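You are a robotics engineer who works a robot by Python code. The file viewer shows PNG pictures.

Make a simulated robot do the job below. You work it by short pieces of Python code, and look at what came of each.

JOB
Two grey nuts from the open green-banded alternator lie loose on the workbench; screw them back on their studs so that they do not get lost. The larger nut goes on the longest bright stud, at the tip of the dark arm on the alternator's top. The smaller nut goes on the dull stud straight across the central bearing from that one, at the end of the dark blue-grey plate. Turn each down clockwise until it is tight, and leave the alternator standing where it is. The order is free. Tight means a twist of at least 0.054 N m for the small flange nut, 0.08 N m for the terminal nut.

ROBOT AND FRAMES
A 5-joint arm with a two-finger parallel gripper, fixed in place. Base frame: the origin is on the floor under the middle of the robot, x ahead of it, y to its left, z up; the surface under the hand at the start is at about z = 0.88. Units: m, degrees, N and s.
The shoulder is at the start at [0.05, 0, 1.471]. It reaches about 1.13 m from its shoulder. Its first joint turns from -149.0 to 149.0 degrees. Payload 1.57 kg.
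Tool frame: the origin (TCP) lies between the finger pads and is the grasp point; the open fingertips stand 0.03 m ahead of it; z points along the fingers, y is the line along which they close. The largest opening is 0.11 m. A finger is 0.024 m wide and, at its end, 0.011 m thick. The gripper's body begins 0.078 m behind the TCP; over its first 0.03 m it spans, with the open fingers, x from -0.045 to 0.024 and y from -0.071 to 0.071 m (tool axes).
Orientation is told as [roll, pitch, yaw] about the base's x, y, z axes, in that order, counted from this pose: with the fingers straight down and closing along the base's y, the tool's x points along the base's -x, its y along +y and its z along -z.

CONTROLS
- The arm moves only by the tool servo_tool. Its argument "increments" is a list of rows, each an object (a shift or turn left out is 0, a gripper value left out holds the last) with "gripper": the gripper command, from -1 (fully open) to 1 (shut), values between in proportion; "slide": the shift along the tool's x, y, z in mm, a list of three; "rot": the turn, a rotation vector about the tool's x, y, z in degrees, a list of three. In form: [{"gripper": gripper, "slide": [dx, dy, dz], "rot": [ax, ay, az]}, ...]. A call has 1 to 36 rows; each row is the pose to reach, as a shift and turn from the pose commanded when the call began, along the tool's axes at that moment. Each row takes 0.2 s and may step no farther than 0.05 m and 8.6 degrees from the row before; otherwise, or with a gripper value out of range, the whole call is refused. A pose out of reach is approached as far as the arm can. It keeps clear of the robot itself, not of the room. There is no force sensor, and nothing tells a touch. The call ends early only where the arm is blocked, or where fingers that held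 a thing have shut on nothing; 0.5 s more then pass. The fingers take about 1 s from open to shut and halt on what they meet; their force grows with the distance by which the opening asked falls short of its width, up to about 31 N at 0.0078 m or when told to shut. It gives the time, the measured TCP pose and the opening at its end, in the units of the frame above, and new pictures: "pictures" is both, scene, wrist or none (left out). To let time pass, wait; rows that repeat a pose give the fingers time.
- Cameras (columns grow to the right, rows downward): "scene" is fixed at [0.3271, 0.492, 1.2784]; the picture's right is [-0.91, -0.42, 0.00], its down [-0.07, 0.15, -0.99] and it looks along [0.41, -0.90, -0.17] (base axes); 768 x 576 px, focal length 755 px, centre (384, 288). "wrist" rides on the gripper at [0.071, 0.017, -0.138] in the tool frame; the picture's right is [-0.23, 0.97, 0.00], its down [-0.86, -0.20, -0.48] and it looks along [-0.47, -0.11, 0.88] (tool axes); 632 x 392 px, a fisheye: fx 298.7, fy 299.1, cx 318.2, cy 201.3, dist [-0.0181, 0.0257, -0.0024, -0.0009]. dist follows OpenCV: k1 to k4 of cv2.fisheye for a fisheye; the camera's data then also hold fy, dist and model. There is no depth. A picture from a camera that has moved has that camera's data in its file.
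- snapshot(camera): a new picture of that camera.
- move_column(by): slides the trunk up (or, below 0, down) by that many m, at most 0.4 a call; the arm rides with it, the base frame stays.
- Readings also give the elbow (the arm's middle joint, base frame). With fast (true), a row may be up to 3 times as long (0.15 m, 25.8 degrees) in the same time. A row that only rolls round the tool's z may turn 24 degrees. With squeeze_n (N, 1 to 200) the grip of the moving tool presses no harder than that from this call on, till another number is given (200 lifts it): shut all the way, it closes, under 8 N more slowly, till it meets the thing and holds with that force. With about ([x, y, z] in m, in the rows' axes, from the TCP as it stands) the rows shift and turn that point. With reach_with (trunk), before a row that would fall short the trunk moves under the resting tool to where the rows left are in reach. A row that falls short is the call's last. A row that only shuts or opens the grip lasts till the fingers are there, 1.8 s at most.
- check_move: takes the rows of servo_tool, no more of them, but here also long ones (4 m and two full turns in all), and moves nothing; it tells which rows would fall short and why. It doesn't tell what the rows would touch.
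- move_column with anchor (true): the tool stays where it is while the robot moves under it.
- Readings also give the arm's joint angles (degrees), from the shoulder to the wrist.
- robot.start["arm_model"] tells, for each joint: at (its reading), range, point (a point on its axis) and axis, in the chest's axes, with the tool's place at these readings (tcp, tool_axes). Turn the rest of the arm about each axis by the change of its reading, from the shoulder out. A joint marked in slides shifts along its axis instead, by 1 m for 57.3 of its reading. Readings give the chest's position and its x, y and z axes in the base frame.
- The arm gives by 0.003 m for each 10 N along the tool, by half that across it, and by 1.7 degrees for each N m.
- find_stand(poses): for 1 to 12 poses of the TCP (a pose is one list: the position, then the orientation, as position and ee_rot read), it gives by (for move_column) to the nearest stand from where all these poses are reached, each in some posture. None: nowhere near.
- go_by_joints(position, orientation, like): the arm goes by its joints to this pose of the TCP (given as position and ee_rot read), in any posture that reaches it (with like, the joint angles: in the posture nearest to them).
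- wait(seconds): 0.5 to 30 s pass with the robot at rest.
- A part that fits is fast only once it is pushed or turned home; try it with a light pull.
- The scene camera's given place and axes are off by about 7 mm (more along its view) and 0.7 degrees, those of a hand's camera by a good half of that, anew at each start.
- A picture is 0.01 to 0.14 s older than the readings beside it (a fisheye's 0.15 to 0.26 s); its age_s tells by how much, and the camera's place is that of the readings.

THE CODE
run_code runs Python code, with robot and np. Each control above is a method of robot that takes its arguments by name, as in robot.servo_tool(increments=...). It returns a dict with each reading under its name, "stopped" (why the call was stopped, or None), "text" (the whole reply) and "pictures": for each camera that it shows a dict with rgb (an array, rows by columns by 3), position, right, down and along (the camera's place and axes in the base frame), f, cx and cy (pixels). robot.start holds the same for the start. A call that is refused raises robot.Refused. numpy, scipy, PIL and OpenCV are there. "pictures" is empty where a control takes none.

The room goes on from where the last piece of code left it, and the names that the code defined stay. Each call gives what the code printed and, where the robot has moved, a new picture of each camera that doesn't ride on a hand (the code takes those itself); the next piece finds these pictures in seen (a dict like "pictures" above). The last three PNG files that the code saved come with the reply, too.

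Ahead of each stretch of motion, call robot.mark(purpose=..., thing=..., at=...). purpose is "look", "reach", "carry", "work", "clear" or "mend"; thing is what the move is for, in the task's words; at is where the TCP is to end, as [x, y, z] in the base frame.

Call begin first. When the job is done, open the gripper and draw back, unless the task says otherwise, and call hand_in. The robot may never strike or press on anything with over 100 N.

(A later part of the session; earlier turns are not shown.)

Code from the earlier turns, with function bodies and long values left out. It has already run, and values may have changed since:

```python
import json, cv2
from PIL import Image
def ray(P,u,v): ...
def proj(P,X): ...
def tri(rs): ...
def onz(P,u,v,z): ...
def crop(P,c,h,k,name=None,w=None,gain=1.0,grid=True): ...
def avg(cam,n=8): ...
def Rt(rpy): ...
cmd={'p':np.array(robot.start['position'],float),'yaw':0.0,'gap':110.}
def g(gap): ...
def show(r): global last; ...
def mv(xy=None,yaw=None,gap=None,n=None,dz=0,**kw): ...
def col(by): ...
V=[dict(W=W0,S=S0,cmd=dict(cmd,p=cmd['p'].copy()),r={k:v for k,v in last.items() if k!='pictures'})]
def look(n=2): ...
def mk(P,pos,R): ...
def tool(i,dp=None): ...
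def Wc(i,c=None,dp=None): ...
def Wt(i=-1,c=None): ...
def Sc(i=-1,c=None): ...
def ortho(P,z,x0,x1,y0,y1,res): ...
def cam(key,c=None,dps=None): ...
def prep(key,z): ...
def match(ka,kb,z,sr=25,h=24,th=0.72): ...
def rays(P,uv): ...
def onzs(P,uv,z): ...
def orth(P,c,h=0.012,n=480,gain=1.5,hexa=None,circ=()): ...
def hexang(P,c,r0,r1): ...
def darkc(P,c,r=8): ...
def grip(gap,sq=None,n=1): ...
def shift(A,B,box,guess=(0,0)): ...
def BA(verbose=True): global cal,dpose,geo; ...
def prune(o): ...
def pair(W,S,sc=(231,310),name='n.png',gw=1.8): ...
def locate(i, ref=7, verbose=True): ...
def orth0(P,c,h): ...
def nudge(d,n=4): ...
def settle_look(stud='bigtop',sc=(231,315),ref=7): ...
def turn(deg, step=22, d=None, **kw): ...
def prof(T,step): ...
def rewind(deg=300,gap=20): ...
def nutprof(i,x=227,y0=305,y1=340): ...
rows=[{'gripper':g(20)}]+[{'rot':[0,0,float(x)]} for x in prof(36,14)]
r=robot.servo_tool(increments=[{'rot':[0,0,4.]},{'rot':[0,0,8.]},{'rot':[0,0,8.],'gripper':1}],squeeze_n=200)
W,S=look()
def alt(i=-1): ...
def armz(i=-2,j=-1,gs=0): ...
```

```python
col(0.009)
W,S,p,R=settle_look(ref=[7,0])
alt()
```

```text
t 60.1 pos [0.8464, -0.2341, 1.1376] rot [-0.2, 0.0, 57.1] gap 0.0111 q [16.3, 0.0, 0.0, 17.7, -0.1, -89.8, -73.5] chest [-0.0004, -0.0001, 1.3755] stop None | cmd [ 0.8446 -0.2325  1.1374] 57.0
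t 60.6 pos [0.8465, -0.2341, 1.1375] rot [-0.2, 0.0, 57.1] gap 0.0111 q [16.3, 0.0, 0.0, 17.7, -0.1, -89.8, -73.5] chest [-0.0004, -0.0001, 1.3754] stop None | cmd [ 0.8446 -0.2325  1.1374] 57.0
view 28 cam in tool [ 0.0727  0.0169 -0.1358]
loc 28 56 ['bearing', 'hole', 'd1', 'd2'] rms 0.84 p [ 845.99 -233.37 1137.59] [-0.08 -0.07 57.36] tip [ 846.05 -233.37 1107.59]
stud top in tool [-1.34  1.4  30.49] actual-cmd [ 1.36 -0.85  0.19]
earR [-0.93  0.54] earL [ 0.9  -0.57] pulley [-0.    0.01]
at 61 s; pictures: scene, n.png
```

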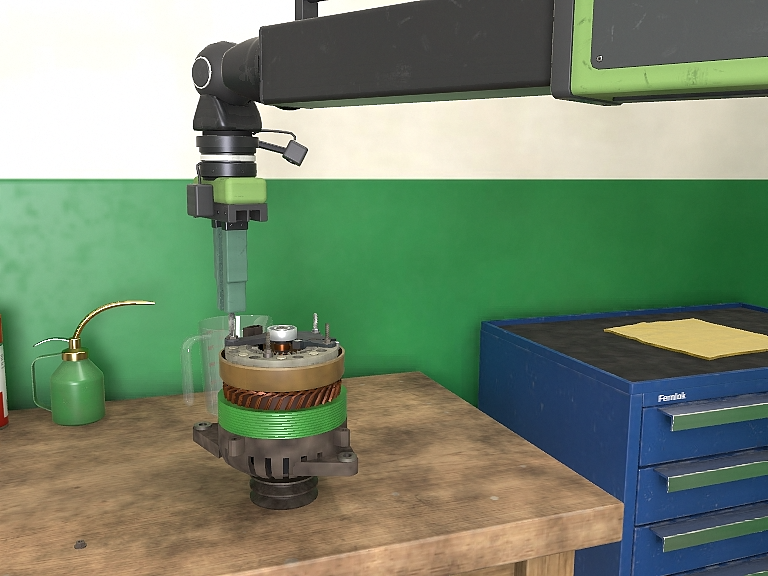

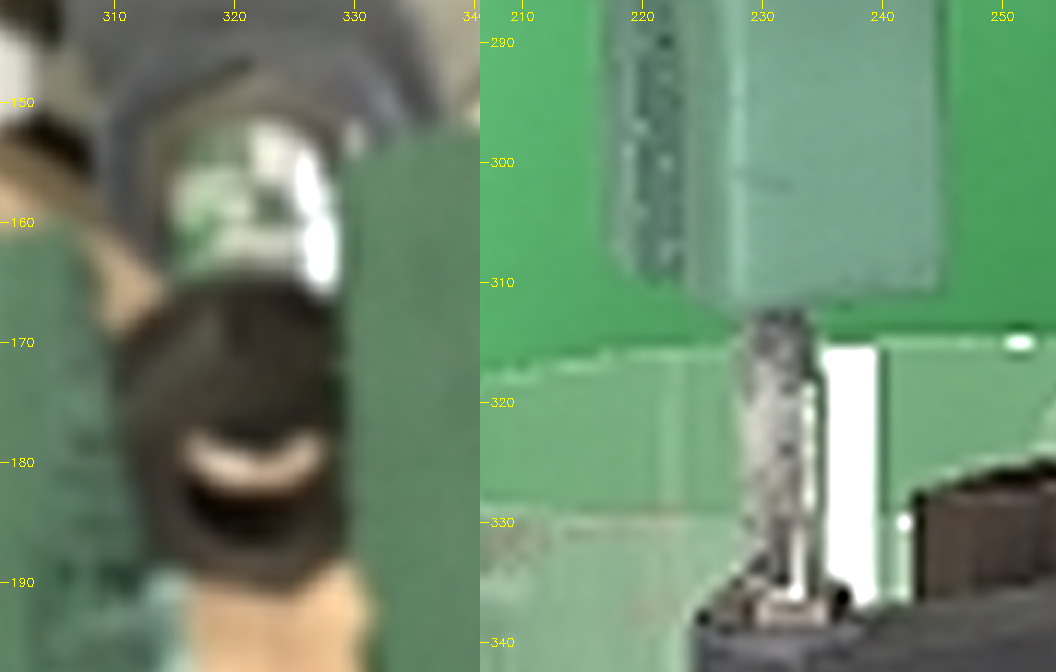

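```python
robot.mark(purpose='work',thing='press the larger nut home and tighten it',at=[0.846,-0.233,1.1245])
col(-0.0127)
show(robot.wait(seconds=0.5))
Wa,Sa=look();armz(26,-1);alt()
turn(25,8)
show(robot.wait(seconds=0.5))
W,S=look();armz();alt()
Image.fromarray(np.hstack([crop(V[i]['W'],(321,180),18,14,w=14,gain=2.2) for i in (26,-2,-1)])).save('n.png')
```

```text
t 61.4 pos [0.8475, -0.2323, 1.1249] rot [-0.3, 0.0, 57.2] gap 0.0111 q [16.3, 0.0, 0.0, 17.7, -0.1, -89.7, -73.6] chest [0.0002, 0.0021, 1.3631] stop None | cmd [ 0.8446 -0.2325  1.1247] 57.0
t 61.9 pos [0.8476, -0.2323, 1.1249] rot [-0.3, -0.1, 57.2] gap 0.0111 q [16.3, 0.0, 0.0, 17.7, 0.0, -89.7, -73.6] chest [0.0003, 0.0021, 1.3632] stop None | cmd [ 0.8446 -0.2325  1.1247] 57.0
view 29 cam in tool [ 0.0729  0.0183 -0.1364]
arm moved up mm -0.1
earR [-0.96  0.56] earL [ 0.94 -0.59] pulley [-0.    0.02]
t 63.4 pos [0.8478, -0.2327, 1.1248] rot [-0.4, 0.0, 32.5] gap 0.0111 q [16.3, 0.0, 0.0, 17.7, -0.2, -89.8, -48.8] chest [0.0004, 0.0018, 1.3631] stop None | cmd [ 0.8446 -0.2325  1.1247] 32.0
t 63.9 pos [0.8477, -0.2326, 1.1247] rot [-0.2, -0.2, 32.5] gap 0.0111 q [16.3, 0.0, 0.0, 17.7, 0.0, -89.7, -48.7] chest [0.0005, 0.0017, 1.3631] stop None | cmd [ 0.8446 -0.2325  1.1247] 32.0
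view 30 cam in tool [ 0.0722  0.0175 -0.1363]
arm moved up mm -0.16
earR [-1.1  0.6] earL [ 1.   -0.74] pulley [-0.02  0.01]
at 64 s; pictures: scene, n.png
```

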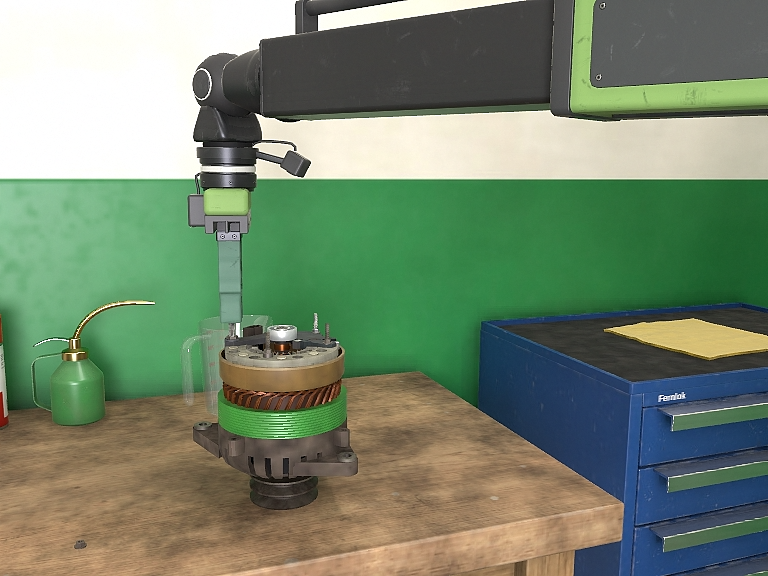

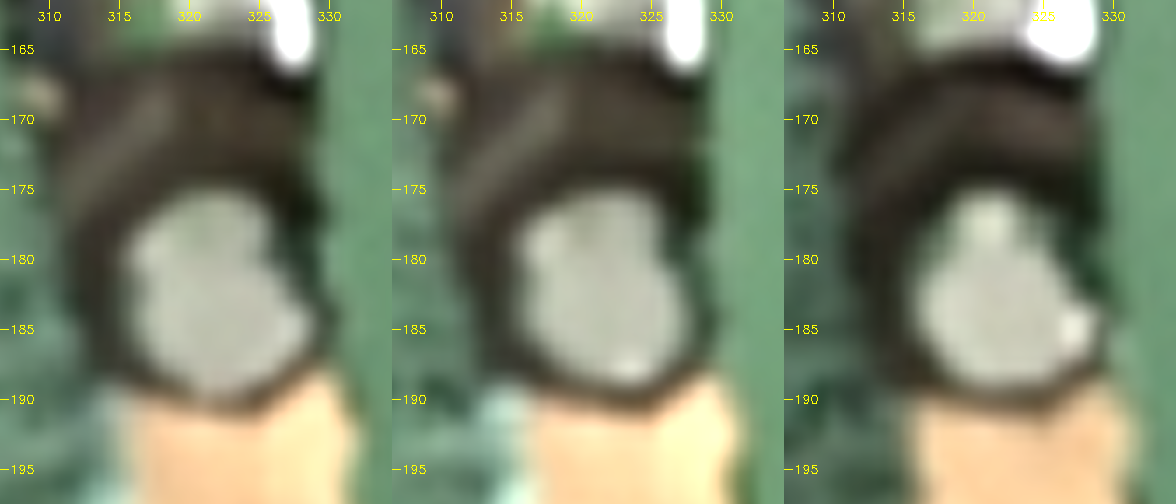

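```python
for k in range(5):
    r=turn(42,22)
    if r['finger_gap']>0.0114 or r['stopped']: break
show(robot.wait(seconds=0.5))
W,S=look();armz();alt()
Image.fromarray(np.hstack([crop(V[i]['W'],(321,180),18,14,w=14,gain=2.2) for i in (26,-2,-1)])).save('n.png')
```

```text
t 65.1 pos [0.8473, -0.2333, 1.1243] rot [0.0, -0.3, -9.2] gap 0.0113 q [16.3, 0.0, 0.0, 17.7, -0.1, -89.7, -7.0] chest [-0.0009, -0.0001, 1.3633] stop None | cmd [ 0.8446 -0.2325  1.1247] -10.0
t 66.2 pos [0.848, -0.2344, 1.1237] rot [-0.3, -0.1, -52.1] gap 0.0113 q [16.3, 0.0, 0.0, 17.8, -0.3, -90.1, 35.7] chest [-0.0011, -0.0001, 1.3629] stop None | cmd [ 0.8446 -0.2325  1.1247] -52.0
t 67.4 pos [0.8477, -0.2343, 1.1235] rot [0.0, -0.1, -93.8] gap 0.0113 q [16.3, 0.0, 0.0, 17.8, -0.1, -89.9, 77.4] chest [-0.001, -0.0001, 1.3628] stop None | cmd [ 0.8446 -0.2325  1.1247] -94.0
t 68.5 pos [0.8478, -0.2345, 1.1234] rot [-0.1, -0.2, -135.9] gap 0.0113 q [16.4, 0.0, 0.0, 17.8, -0.1, -90.2, 119.5] chest [0.001, -0.001, 1.363] stop None | cmd [ 0.8446 -0.2325  1.1247] -136.0
t 69.6 pos [0.847, -0.2351, 1.1238] rot [-0.1, -0.1, -177.9] gap 0.0113 q [16.4, 0.0, 0.0, 17.8, 0.0, -90.0, 161.3] chest [0.0013, -0.0009, 1.363] stop None | cmd [ 0.8446 -0.2325  1.1247] -178.0
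t 70.1 pos [0.847, -0.2351, 1.1238] rot [0.0, -0.1, -177.9] gap 0.0113 q [16.4, 0.0, 0.0, 17.8, 0.0, -90.0, 161.4] chest [0.0013, -0.0009, 1.363] stop None | cmd [ 0.8446 -0.2325  1.1247] -178.0
view 31 cam in tool [ 0.0706  0.016  -0.1373]
arm moved up mm -0.32
earR [-2.78  1.31] earL [ 2.56 -1.46] pulley [0.01 0.05]
at 70 s; pictures: scene, n.png
```

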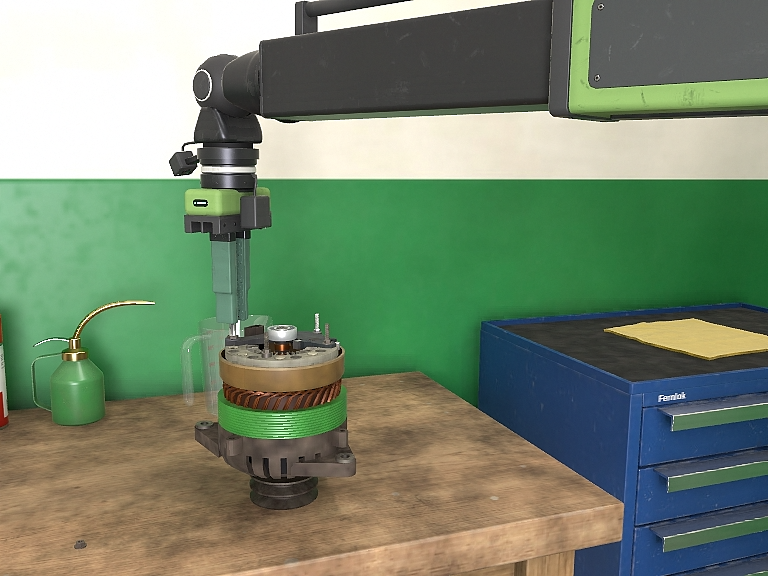

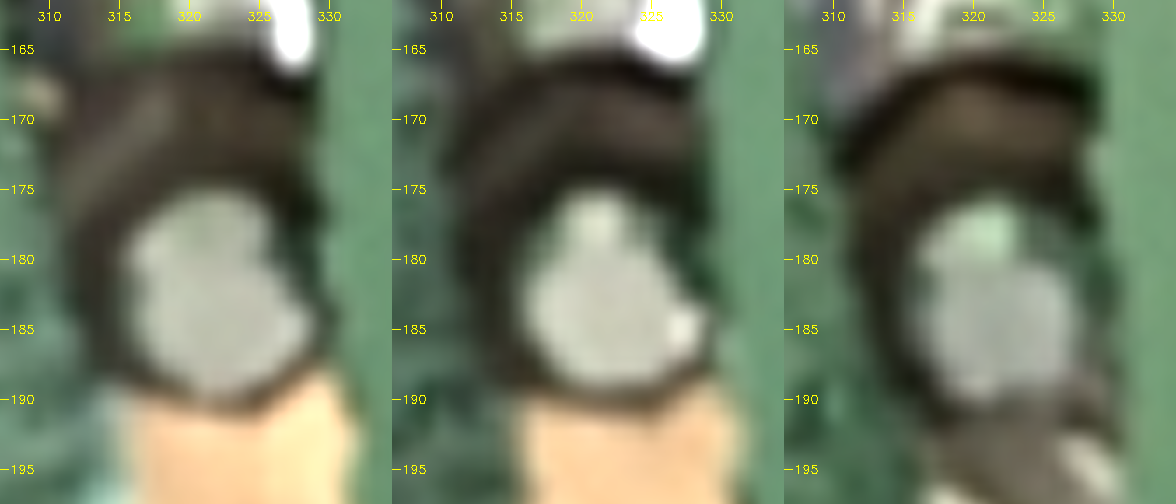

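```python
rewind(303)
W,S,p,R=settle_look()
alt()
for x in (228,229):
    nutprof(20,x-1,305,325);nutprof(-1,x,305,325)
Image.fromarray(np.hstack([crop(V[i]['S'],(231,316),12,20,w=13,gain=1.2) for i in (20,-1)])).save('n2.png')
```

```text
t 74.0 pos [0.8453, -0.2326, 1.1256] rot [0.0, -0.1, 125.0] gap 0.0204 q [16.4, 0.0, 0.0, 17.7, 0.1, -90.0, -141.5] chest [0.0008, 0.0002, 1.3627] stop None | cmd [ 0.8446 -0.2325  1.1247] 125.0
t 74.5 pos [0.8454, -0.2324, 1.1256] rot [0.1, -0.1, 124.9] gap 0.0204 q [16.3, 0.0, 0.0, 17.8, 0.0, -90.2, -141.3] chest [0.0007, 0.0002, 1.3627] stop None | cmd [ 0.8446 -0.2325  1.1247] 125.0
view 32 cam in tool [ 0.072   0.0175 -0.1356]
loc 32 201 ['bearing', 's1', 's2', 'hole', 'd1', 'd2', 'pin'] rms 2.46 p [ 845.77 -232.88 1124.1 ] [  0.04  -0.18 125.01] tip [ 845.7  -232.82 1094.1 ]
stud top in tool [-1.21 -0.67 17.  ] actual-cmd [ 1.14 -0.36 -0.6 ]
earR [-2.83  1.33] earL [ 2.53 -1.44] pulley [-0.01  0.06]
20 [144 145 144 144 142 144  96  74 103  98  99 106  70 110 161 158 160 162 160 157]
-1 [145 146 146 145 144 132 130 128  94  97  96  96  93  86 158 154 157 157 156 155]
20 [145 144 146 140 130 124 106  85 100  98  96 102  61 110  90  95  99  96 102 114]
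-1 [146 145 144 141 134  90  90  97  96  94  94  94  92 102 108  95 101  99  99 102]
at 74 s; pictures: scene, n.png, n2.png
```

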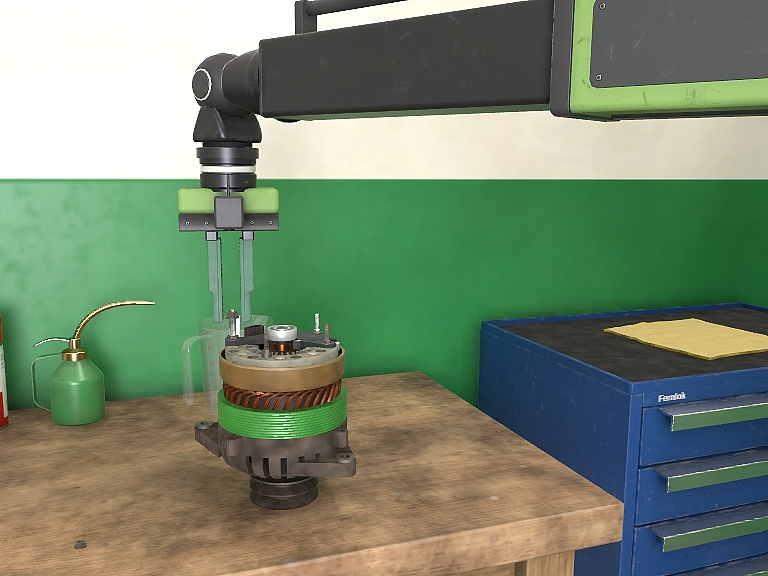

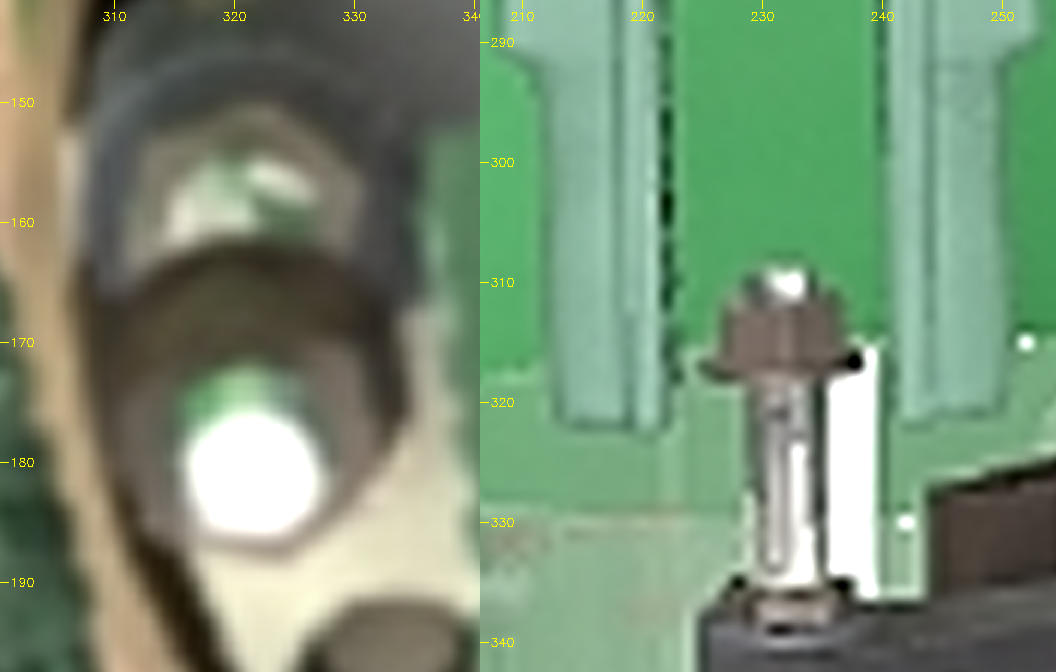

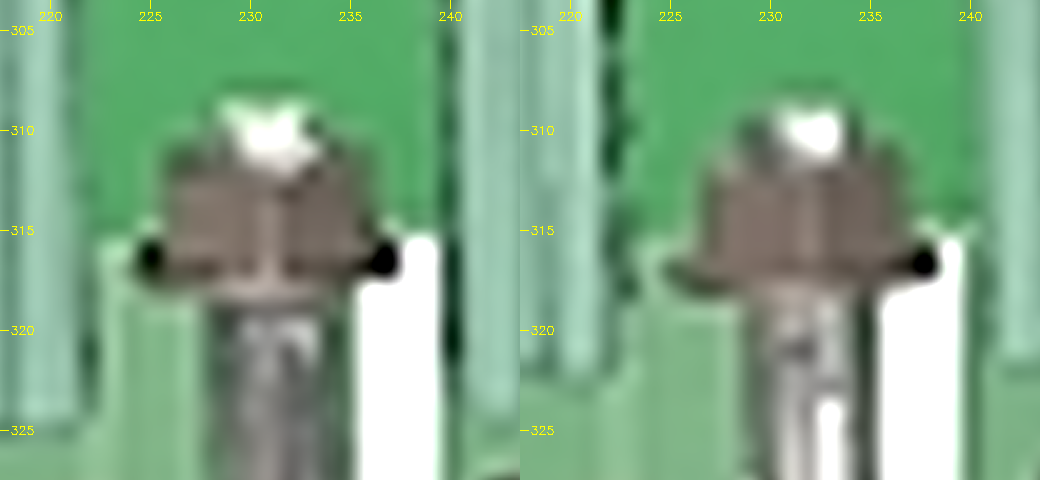

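```python
S=avg('scene',6);V[-1]['S']=S
def edge(S,xs,y0,y1,ch=None):
    im=S['rgb'][y0:y1,xs[0]:xs[1]]
    v=(im.mean(2) if ch is None else im[...,ch]).mean(1)
    a,b=v[:2].mean(),v[-2:].mean()
    return round(float(y0-0.5+((v-b)/(a-b)).sum()),2)
for i in (18,20):
    print('nut',shift(V[i]['S'],S,(224,310,239,320),(1,0)),'nutL',shift(V[i]['S'],S,(223,308,229,321),(1,0)),'base',shift(V[i]['S'],S,(220,337,236,348),(1,0)),'conn',shift(V[i]['S'],S,(240,326,262,342),(1,0)))
np.set_printoptions(linewidth=200)
for i in (20,-1):
    print(np.arange(223,241));print(V[i]['S']['rgb'][306:322,223:241].mean(2).round(0).astype(int))
```

```text
nut (array([ 0.63, -0.08], dtype=float32), 0.813) nutL (array([1.72, 0.31], dtype=float32), 0.769) base (array([ 0.7 , -0.87], dtype=float32), 0.885) conn (array([ 1.89, -0.31], dtype=float32), 0.941)
nut (array([0.6 , 0.02], dtype=float32), 0.802) nutL (array([1.73, 0.31], dtype=float32), 0.756) base (array([ 0.75, -0.69], dtype=float32), 0.869) conn (array([ 1.67, -0.12], dtype=float32), 0.944)
[223 224 225 226 227 228 229 230 231 232 233 234 235 236 237 238 239 240]
[[104 103 101 102 102 101 100 102 103 100 101 101 100  99 101 100 108  62]
 [104 102 102 102 101 102 102 102 102 102 100  99 100  99 100 102 107  75]
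 [101 101 101 102 101 100  94  93  90  92  98  99  99 100  99 100 103  84]
 [101 100 101 101 103  97 162 162 147 182 128 100  98  99  98  99 105  71]
 [101 100 102 108 112 102 132 210 216 223  83 100 109 105  98  97 106  63]
 [100 101 106  84  76  94  95 186 206 194 174  74  85  86 102  95 103  80]
 [102 100 108  73  66  80  87 110 135 151  74  86  79  82 102  96 104  70]
 [101 100 109  91 100 100  95  92  94  69  78  81  76  85 102  97 102  54]
 [ 98  99 108  88  95  98  97  96 111  83  84  84  80  73 103  90  98  59]
 [ 97 105 136  98  97  97  98  94 112  84  87  86  85  53 135 124 127  74]
 [154 135   6  87 105 103  98  94 113  84  89  87  93  66   1 255 255  42]
 [145  99  23  63  68  61  96  88 132  65  70  62  48  18   0 255 255  33]
 [142 136  93  88 102 106 129 145 137 122 106  81  87 252 255 255 255  42]
 [142 121 133 136 144  81  64  87  94  89  80  83 110 255 255 255 254  40]
 [144 119 127 124 136  81  60 130 120 149 151  55 104 255 254 254 255  20]
 [144 119 126 124 136  84  83 103 123  88 138  57 105 255 253 254 252  25]]
[223 224 225 226 227 228 229 230 231 232 233 234 235 236 237 238 239 240]
[[113 103 101 101 102 101 102 101 102 100 102 101 100 100 100 100 100  98]
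 [ 98 104 101 103 102 102 102 102 102 101 100 100 101 101  99 100 100  98]
 [107 106 101 101 101 103 103 102  96  94  93 100 100 100  99  99  98 101]
 [ 95 105 101 101 103 107 104 115 152 138 153  90 104 101  97  97  98  98]
 [ 71 107 101 103 106 103  71  98 191 244 255  76 107 108 100  98  98  99]
 [104 104 100 102 112 112  80  82 128 187 200  74  87  75 102  98  96  93]
 [110 100  99 105  99 119  93  80 109 110  91  85  77  73  88 102  98 100]
 [106 103 101 109  80  90  96  97  89  97  78  81  83  76  96 102  91  97]
 [ 80  94  98 108  78  96  95  96  94 104  81  82  84  78  84  99  87  83]
 [ 74 106 110 121  79  95  96  95  94 106  83  85  85  79 102 151 125 135]
 [ 97 146 136 121  84  96  96  96  93 109  83  85  87  86  64  44 255 109]
 [ 85 139  78  79  92  93  93  91  85  91  77  68  72  54  29   0 240 106]
 [ 60 135 114  72  60  79  99 119 135 126 112  97  67 143 195 255 255 102]
 [119 126 133 136 139 144 101 107 136 133 163  92  58 255 255 255 255  96]
 [133 120 128 122 123 135  85 108 147 122 147  98  44 255 254 254 255  98]
 [125 119 124 124 124 135  90 107  94  87 159 100  54 255 255 254 250  96]]
at 74 s; pictures: none, as the robot has not moved
```

```python
R=Rt([0,0,cmd['yaw']]);d=np.array([0.7,-1.6,0]);sl=[float(x) for x in R.T@d]
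r=robot.servo_tool(increments=[{'slide':[x/2 for x in sl]},{'slide':sl},{'slide':sl,'gripper':1}]);cmd['p']=cmd['p']+d/1000;cmd['gap']=0;show(r)
for k in range(3):
    r=turn(100,22,d=(-1.1,3.0) if k==0 else None)
    if r['finger_gap']>0.0116 or r['stopped']: break
show(robot.wait(seconds=0.5))
W,S=look();armz();alt()
Image.fromarray(np.hstack([crop(V[i]['W'],(321,180),18,14,w=14,gain=2.2) for i in (26,31,-1)])).save('n.png')
```

```text
t 75.3 pos [0.8472, -0.2351, 1.1239] rot [0.1, -0.1, 124.9] gap 0.0114 q [16.4, 0.0, 0.0, 17.9, 0.0, -90.2, -141.4] chest [0.0008, 0.0003, 1.3628] stop None | cmd [ 0.8453 -0.2341  1.1247] 125.0
t 77.7 pos [0.8477, -0.2343, 1.1248] rot [0.0, -0.2, 25.4] gap 0.0114 q [16.3, 0.0, 0.0, 17.7, 0.1, -89.8, -41.6] chest [0.0012, -0.0, 1.3627] stop None | cmd [ 0.8442 -0.2311  1.1247] 25.0
t 79.4 pos [0.8473, -0.2346, 1.1246] rot [-0.4, -0.2, -74.7] gap 0.0113 q [16.2, 0.0, 0.0, 17.7, -0.3, -90.1, 58.5] chest [0.0013, 0.0, 1.3626] stop None | cmd [ 0.8442 -0.2311  1.1247] -75.0
t 81.1 pos [0.8463, -0.2342, 1.1233] rot [0.0, -0.5, -174.8] gap 0.0113 q [16.2, 0.0, 0.0, 17.8, -0.2, -90.4, 158.6] chest [0.0015, -0.0002, 1.3627] stop None | cmd [ 0.8442 -0.2311  1.1247] -175.0
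t 81.6 pos [0.8462, -0.2341, 1.1238] rot [0.0, -0.4, -174.9] gap 0.0114 q [16.3, 0.0, 0.0, 17.8, -0.1, -90.4, 158.6] chest [0.0011, 0.0, 1.3628] stop None | cmd [ 0.8442 -0.2311  1.1247] -175.0
view 33 cam in tool [ 0.0703  0.0165 -0.1371]
arm moved up mm 0.13
earR [-0.94  0.54] earL [ 0.93 -0.62] pulley [-0.01  0.02]
at 82 s; pictures: scene, n.png
```

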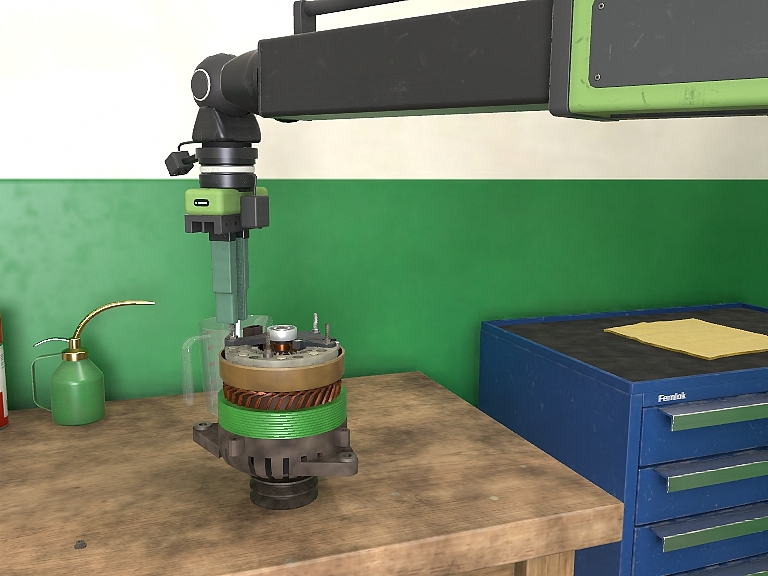

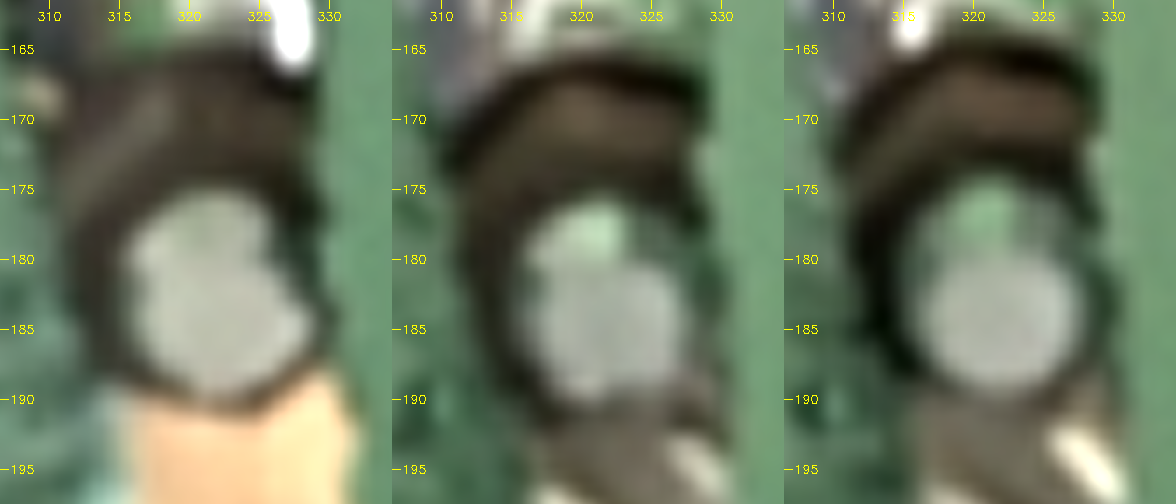

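```python
def rewind(deg=300,gap=20,d=None):
    R=Rt([0,0,cmd['yaw']]);rows=[{'gripper':g(gap)}]
    if d is None: rows+=[{'rot':[0,0,float(-x)]} for x in prof(deg,23.5)]
    else:
        d=np.array([d[0],d[1],0.]);sl=[float(x) for x in R.T@d]
        rows+=[{'slide':sl,'rot':[0,0,-8.]}]
        n=int(np.ceil((deg-8)/23.5+0.5));w=np.ones(n);w[-1]=0.5
        rows+=[{'slide':sl,'rot':[0,0,float(-8-x)]} for x in np.cumsum(w)/w.sum()*(deg-8)]
        cmd['p']=cmd['p']+d/1000
    r=robot.servo_tool(increments=rows);cmd['yaw']+=deg;cmd['gap']=gap;show(r);return r
rewind(301,d=(0.7,-1.7))
show(robot.wait(seconds=0.5))
W,S=look(4);pair(W,S,(231,315));alt()
for i in (20,32):
    print('nut',shift(V[i]['S'],S,(224,310,239,320),(0,1)),'base',shift(V[i]['S'],S,(220,337,236,348),(0,0)))
Image.fromarray(np.hstack([crop(V[i]['S'],(231,316),12,16,w=13,gain=1.2) for i in (20,32,-1)])).save('n2.png')
```

```text
t 85.7 pos [0.8468, -0.2336, 1.1236] rot [-0.1, -0.1, 126.0] gap 0.0202 q [16.4, 0.0, 0.0, 17.8, 0.1, -90.1, -142.3] chest [-0.0002, -0.0002, 1.3618] stop None | cmd [ 0.8449 -0.2328  1.1247] 126.0
t 86.2 pos [0.8469, -0.2336, 1.1236] rot [-0.1, -0.1, 125.9] gap 0.0202 q [16.4, 0.0, 0.0, 17.8, 0.1, -90.0, -142.2] chest [-0.0002, -0.0002, 1.3618] stop None | cmd [ 0.8449 -0.2328  1.1247] 126.0
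view 34 cam in tool [ 0.0711  0.0171 -0.1376]
earR [-0.91  0.51] earL [ 0.87 -0.53] pulley [-0.01  0.01]
nut (array([-0.15,  1.34], dtype=float32), 0.762) base (array([ 0.07, -0.11], dtype=float32), 0.948)
nut (array([-0.97,  1.28], dtype=float32), 0.736) base (array([-0.51,  0.53], dtype=float32), 0.948)
at 86 s; pictures: scene, n.png, n2.png
```

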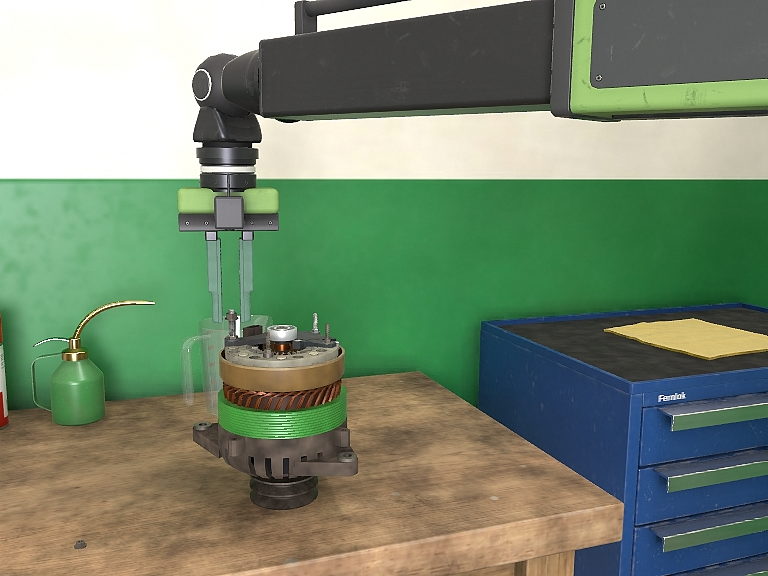

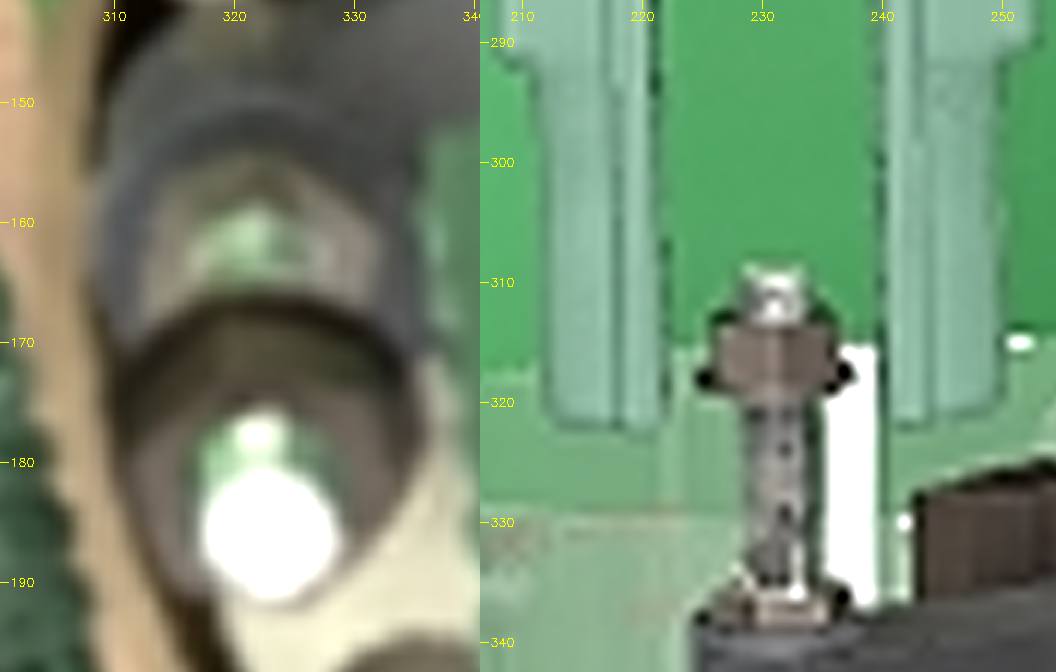

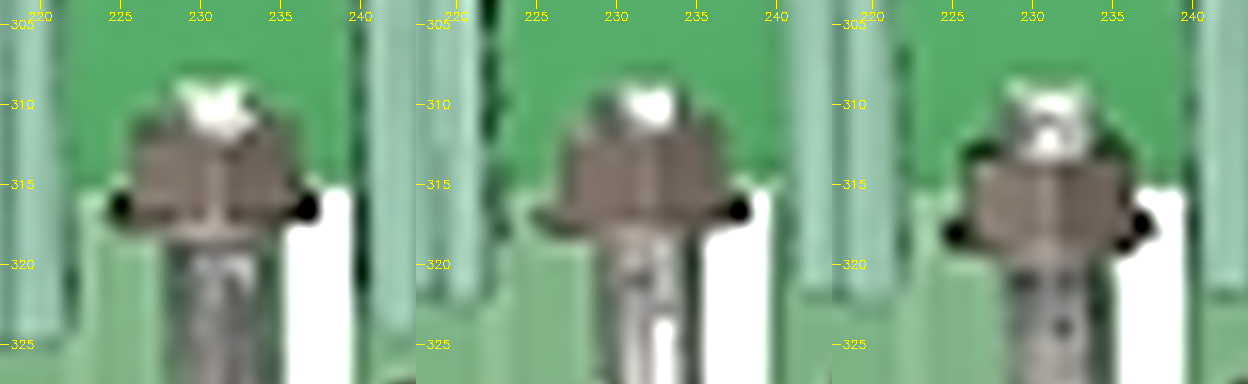

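```python
def stroke(lim,d=None,segs=(100,100,100)):
    grip(0)
    for k,a in enumerate(segs):
        r=turn(a,22,d=d if k==0 else None)
        if r['finger_gap']>lim or r['stopped']: return True
    return False
col(-0.001)
tight=stroke(0.01165,d=(-0.7,1.7));print('tight?',tight)
if not tight: rewind(300,d=(0.7,-1.7))
show(robot.wait(seconds=0.5))
W,S=look(4);pair(W,S,(231,315));alt()
if not tight: print('nut',shift(V[34]['S'],S,(224,311,239,321),(0,1)),'base',shift(V[34]['S'],S,(220,337,236,348),(0,0)))
```

```text
t 86.9 pos [0.847, -0.2333, 1.1227] rot [-0.2, -0.2, 125.7] gap 0.0202 q [16.4, 0.0, 0.0, 17.8, 0.1, -90.0, -142.2] chest [-0.0001, 0.0004, 1.3607] stop None | cmd [ 0.8449 -0.2328  1.1237] 126.0
t 87.4 pos [0.847, -0.2336, 1.1227] rot [-0.1, -0.2, 125.9] gap 0.0115 q [16.4, 0.0, 0.0, 17.8, 0.1, -90.0, -142.3] chest [-0.0001, 0.0003, 1.3607] stop None | cmd [ 0.8449 -0.2328  1.1237] 126.0
t 89.8 pos [0.8464, -0.2331, 1.1229] rot [-0.2, 0.1, 26.2] gap 0.0115 q [16.2, 0.0, 0.0, 17.6, -0.3, -89.9, -42.4] chest [0.0011, -0.0017, 1.3619] stop None | cmd [ 0.8442 -0.2311  1.1237] 26.0
t 91.5 pos [0.8469, -0.2339, 1.1228] rot [-0.4, 0.0, -73.7] gap 0.0115 q [16.2, 0.0, 0.0, 17.8, -0.3, -90.3, 57.5] chest [0.0012, -0.0017, 1.3619] stop None | cmd [ 0.8442 -0.2311  1.1237] -74.0
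t 93.4 pos [0.8472, -0.2335, 1.1242] rot [0.1, -0.3, -173.7] gap 0.0115 q [16.2, 0.0, 0.0, 17.8, -0.4, -90.1, 157.6] chest [0.0011, -0.0018, 1.3619] stop None | cmd [ 0.8442 -0.2311  1.1237] -174.0
tight? False
t 97.2 pos [0.8471, -0.2339, 1.1223] rot [0.2, -0.2, 126.3] gap 0.0202 q [16.3, 0.0, 0.0, 17.9, -0.1, -90.3, -142.5] chest [0.0003, -0.0003, 1.3608] stop None | cmd [ 0.8449 -0.2328  1.1237] 126.0
t 97.7 pos [0.8472, -0.2335, 1.1223] rot [0.2, -0.2, 125.9] gap 0.0202 q [16.3, 0.0, 0.0, 17.8, -0.1, -90.3, -142.4] chest [0.0003, -0.0003, 1.3608] stop None | cmd [ 0.8449 -0.2328  1.1237] 126.0
view 35 cam in tool [ 0.0718  0.0173 -0.1377]
earR [-1.34  0.7 ] earL [ 1.16 -0.75] pulley [-0.03  0.02]
nut (array([0.12, 0.62], dtype=float32), 0.872) base (array([0.02, 0.01], dtype=float32), 0.974)
at 98 s; pictures: scene, n.png
```

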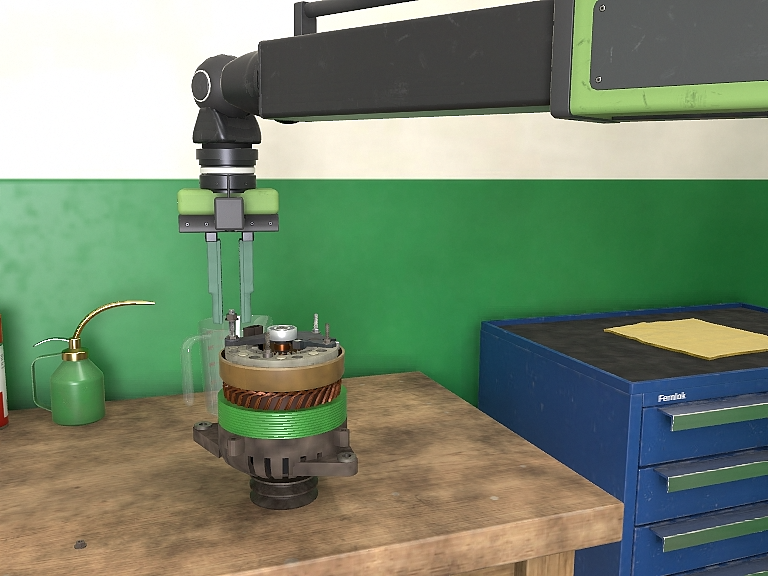

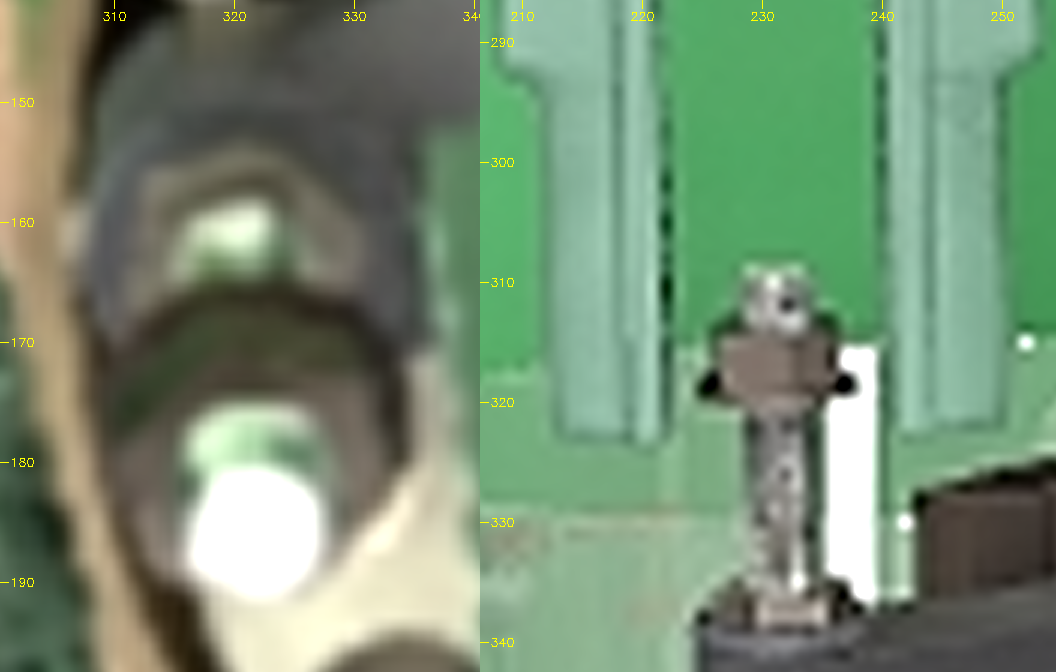

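```python
col(-0.001)
r=robot.servo_tool(increments=[{'rot':[0,0,-6.]},{'rot':[0,0,-12.]},{'rot':[0,0,-12.],'gripper':1}]);cmd['yaw']+=12;cmd['gap']=0;show(r)
tight=False
for k,a in enumerate((104,104,102)):
    r=turn(a,22,d=(-0.7,1.7) if k==0 else None)
    if r['finger_gap']>0.0118 or r['stopped']: tight=True;break
print('tight?',tight)
if not tight: rewind(310,d=(0.7,-1.7))
show(robot.wait(seconds=0.5))
W,S=look(4);pair(W,S,(231,315));alt()
if not tight: print('nut',shift(V[35]['S'],S,(224,312,239,322),(0,1)),'base',shift(V[35]['S'],S,(220,337,236,348),(0,0)))
```

```text
t 98.1 pos [0.8472, -0.2335, 1.1223] rot [0.2, -0.2, 125.9] gap 0.0202 q [16.3, 0.0, 0.0, 17.8, -0.1, -90.3, -142.3] chest [0.0003, -0.0003, 1.3608] stop None | cmd [ 0.8449 -0.2328  1.1227] 126.0
t 99.4 pos [0.8468, -0.2334, 1.1233] rot [0.1, -0.3, 138.1] gap 0.0114 q [16.3, 0.0, 0.0, 17.8, 0.0, -90.2, -154.5] chest [-0.0005, 0.0009, 1.3605] stop None | cmd [ 0.8449 -0.2328  1.1227] 138.0
t 101.8 pos [0.8465, -0.2336, 1.123] rot [-0.2, 0.0, 34.2] gap 0.0113 q [16.3, 0.0, 0.0, 17.7, -0.1, -89.8, -50.5] chest [0.0016, -0.0012, 1.3602] stop None | cmd [ 0.8442 -0.2311  1.1227] 34.0
t 103.5 pos [0.8477, -0.2337, 1.1212] rot [0.0, -0.2, -69.6] gap 0.0113 q [16.3, 0.0, 0.0, 17.7, -0.2, -89.8, 53.4] chest [0.0018, -0.0014, 1.3602] stop None | cmd [ 0.8442 -0.2311  1.1227] -70.0
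t 105.2 pos [0.8449, -0.232, 1.1221] rot [0.1, -0.1, -172.2] gap 0.0115 q [16.2, 0.0, 0.0, 17.7, -0.1, -90.0, 156.1] chest [-0.0009, -0.0001, 1.3602] stop None | cmd [ 0.8442 -0.2311  1.1227] -172.0
tight? False
t 109.2 pos [0.8469, -0.2346, 1.1226] rot [0.1, -0.2, 137.9] gap 0.0194 q [16.3, 0.0, 0.0, 17.9, 0.0, -90.3, -154.4] chest [-0.0005, -0.0003, 1.3601] stop None | cmd [ 0.8449 -0.2328  1.1227] 138.0
t 109.7 pos [0.8469, -0.2346, 1.1226] rot [0.1, -0.2, 137.8] gap 0.0194 q [16.3, 0.0, 0.0, 17.9, 0.0, -90.3, -154.3] chest [-0.0005, -0.0003, 1.3601] stop None | cmd [ 0.8449 -0.2328  1.1227] 138.0
view 36 cam in tool [ 0.0715  0.0171 -0.1356]
earR [ 0.75 -0.32] earL [-0.68  0.34] pulley [-0.02  0.02]
nut (array([-0.31,  1.31], dtype=float32), 0.668) base (array([-0.71,  0.57], dtype=float32), 0.949)
at 110 s; pictures: scene, n.png
```

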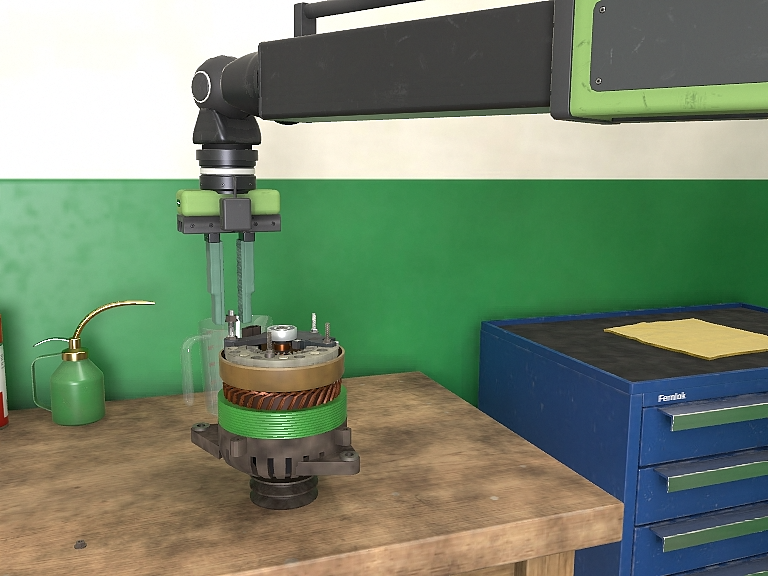

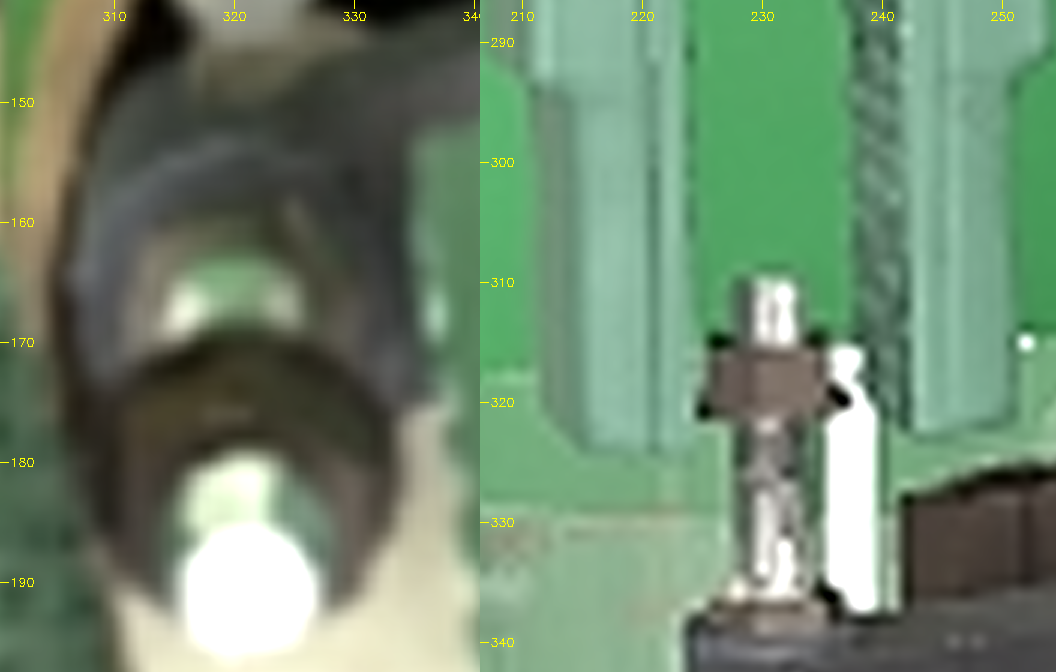

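```python
def toolortho(i,c,z,h=0.011,n=440,gain=2.2,af=0.0116,ang=90):
    # plane z of the tool frame, seen from above; picture: tool y right, tool x up
    P=Wt(i);a=np.linspace(-h,h,n);Y,X=np.meshgrid(c[1]+a,c[0]-a)
    uv=proj(P,np.stack([X.ravel(),Y.ravel(),np.full(X.size,z)],1)).reshape(n,n,2).astype(np.float32)
    o=cv2.remap(P['rgb'].astype(np.float32),uv[...,0],uv[...,1],cv2.INTER_CUBIC)
    o=np.ascontiguousarray(np.clip(o*gain,0,255).astype(np.uint8));r=af/2/np.cos(np.pi/6)/(2*h/n)
    for k in range(6):
        t=np.radians(ang+60*k);cv2.circle(o,(int(n/2+r*np.cos(t)),int(n/2-r*np.sin(t))),2,(255,255,0),-1)
    cv2.drawMarker(o,(n//2,n//2),(255,0,0),cv2.MARKER_CROSS,10,1)
    return o
ims=[]
for i,uv,dz in ((34,(322.8,186.0),0.0039),(35,(321.7,185.9),0.0047),(36,(321.1,190.7),0.0056)):
    zt=V[i]['cmd']['p'][2]-0.0005-1.1071;c=onz(Wt(i),*uv,zt);print(i,c*1000)
    ims.append(toolortho(i,c,zt+dz,n=400,gain=3))
Image.fromarray(np.hstack(ims)).save('n.png')
Image.fromarray(np.hstack([crop(V[i]['S'],(231,316),12,16,w=12,gain=1.5) for i in (34,35,36)])).save('n2.png')
```

```text
34 [-1.28030011  0.12411822 17.1       ]
35 [-0.60721143 -0.36492558 16.1       ]
36 [-2.9538145  -1.24981167 15.1       ]
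at 110 s; pictures: n.png, n2.png
```

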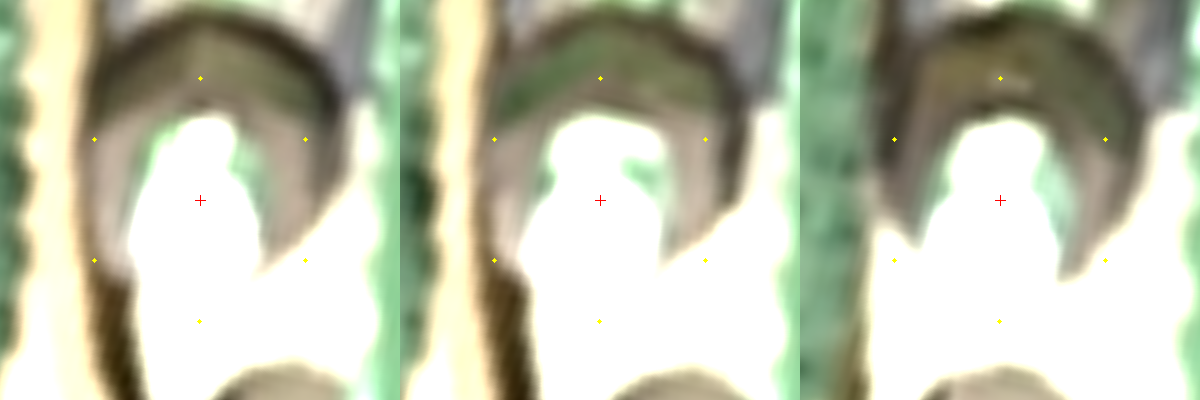

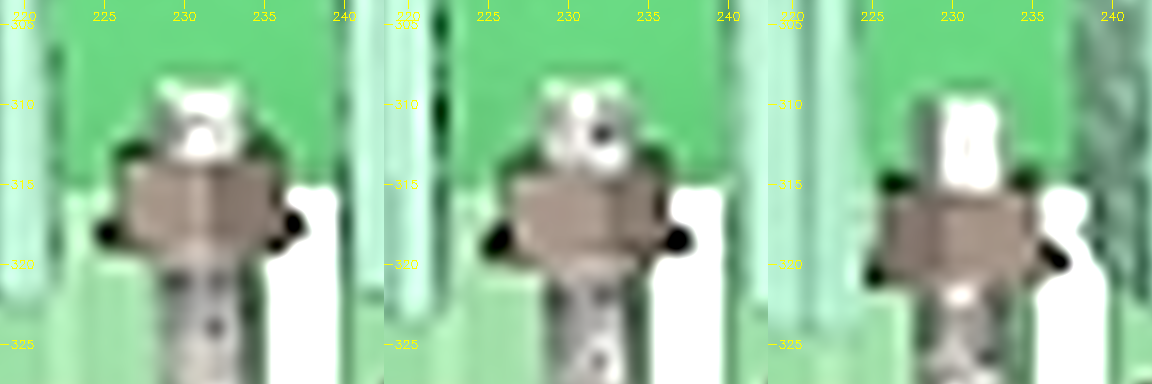

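```python
turn(84,22,d=(-1.0,2.5))
show(robot.wait(seconds=0.5));look()
grip(0);look();alt()
for k in range(3):
    turn(9,5);look();alt()
Image.fromarray(np.hstack([crop(V[i]['W'],(321,180),20,10,w=13,gain=2.2) for i in (-5,-4,-3,-2,-1)])).save('n.png')
```

```text
t 111.9 pos [0.8464, -0.2306, 1.1217] rot [0.0, 0.1, 53.7] gap 0.0194 q [16.2, 0.0, 0.0, 17.7, -0.1, -90.0, -69.9] chest [-0.0005, -0.0003, 1.3601] stop None | cmd [ 0.8439 -0.2303  1.1227] 54.0
t 112.4 pos [0.8465, -0.2304, 1.1217] rot [0.0, 0.1, 53.8] gap 0.0194 q [16.1, 0.0, 0.0, 17.7, -0.1, -90.0, -70.0] chest [-0.0004, -0.0003, 1.3601] stop None | cmd [ 0.8439 -0.2303  1.1227] 54.0
view 37 cam in tool [ 0.0732  0.0165 -0.1374]
t 112.9 pos [0.8466, -0.2306, 1.1217] rot [0.0, 0.1, 53.9] gap 0.012 q [16.2, 0.0, 0.0, 17.7, -0.1, -90.0, -70.1] chest [-0.0005, -0.0004, 1.3602] stop None | cmd [ 0.8439 -0.2303  1.1227] 54.0
view 38 cam in tool [ 0.0732  0.0167 -0.1374]
earR [ 0.72 -0.31] earL [-0.7  0.3] pulley [0.02 0.01]
t 113.9 pos [0.8465, -0.2308, 1.1227] rot [-0.6, 0.1, 45.6] gap 0.0121 q [16.1, 0.0, 0.0, 17.6, -0.3, -89.6, -61.8] chest [-0.0004, -0.0006, 1.3602] stop None | cmd [ 0.8439 -0.2303  1.1227] 45.0
view 39 cam in tool [ 0.0727  0.0161 -0.1367]
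earR [-0.55  0.39] earL [ 0.6  -0.31] pulley [-0.02  0.04]
t 115.2 pos [0.848, -0.231, 1.1214] rot [-0.2, 0.0, 36.3] gap 0.0125 q [16.1, 0.0, 0.0, 17.7, 0.0, -89.8, -52.5] chest [0.0, -0.0, 1.3595] stop None | cmd [ 0.8439 -0.2303  1.1227] 36.0
view 40 cam in tool [ 0.0723  0.0173 -0.1362]
earR [ 0.49 -0.19] earL [-0.46  0.25] pulley [-0.01  0.04]
t 116.3 pos [0.8462, -0.231, 1.122] rot [-0.1, 0.2, 27.0] gap 0.0126 q [16.1, 0.0, 0.0, 17.7, -0.2, -90.1, -43.2] chest [-0.0001, -0.0, 1.3595] stop None | cmd [ 0.8439 -0.2303  1.1227] 27.0
view 41 cam in tool [ 0.0723  0.0171 -0.1357]
earR [ 0.85 -0.37] earL [-0.8   0.35] pulley [-0.    0.03]
at 116 s; pictures: scene, n.png
```

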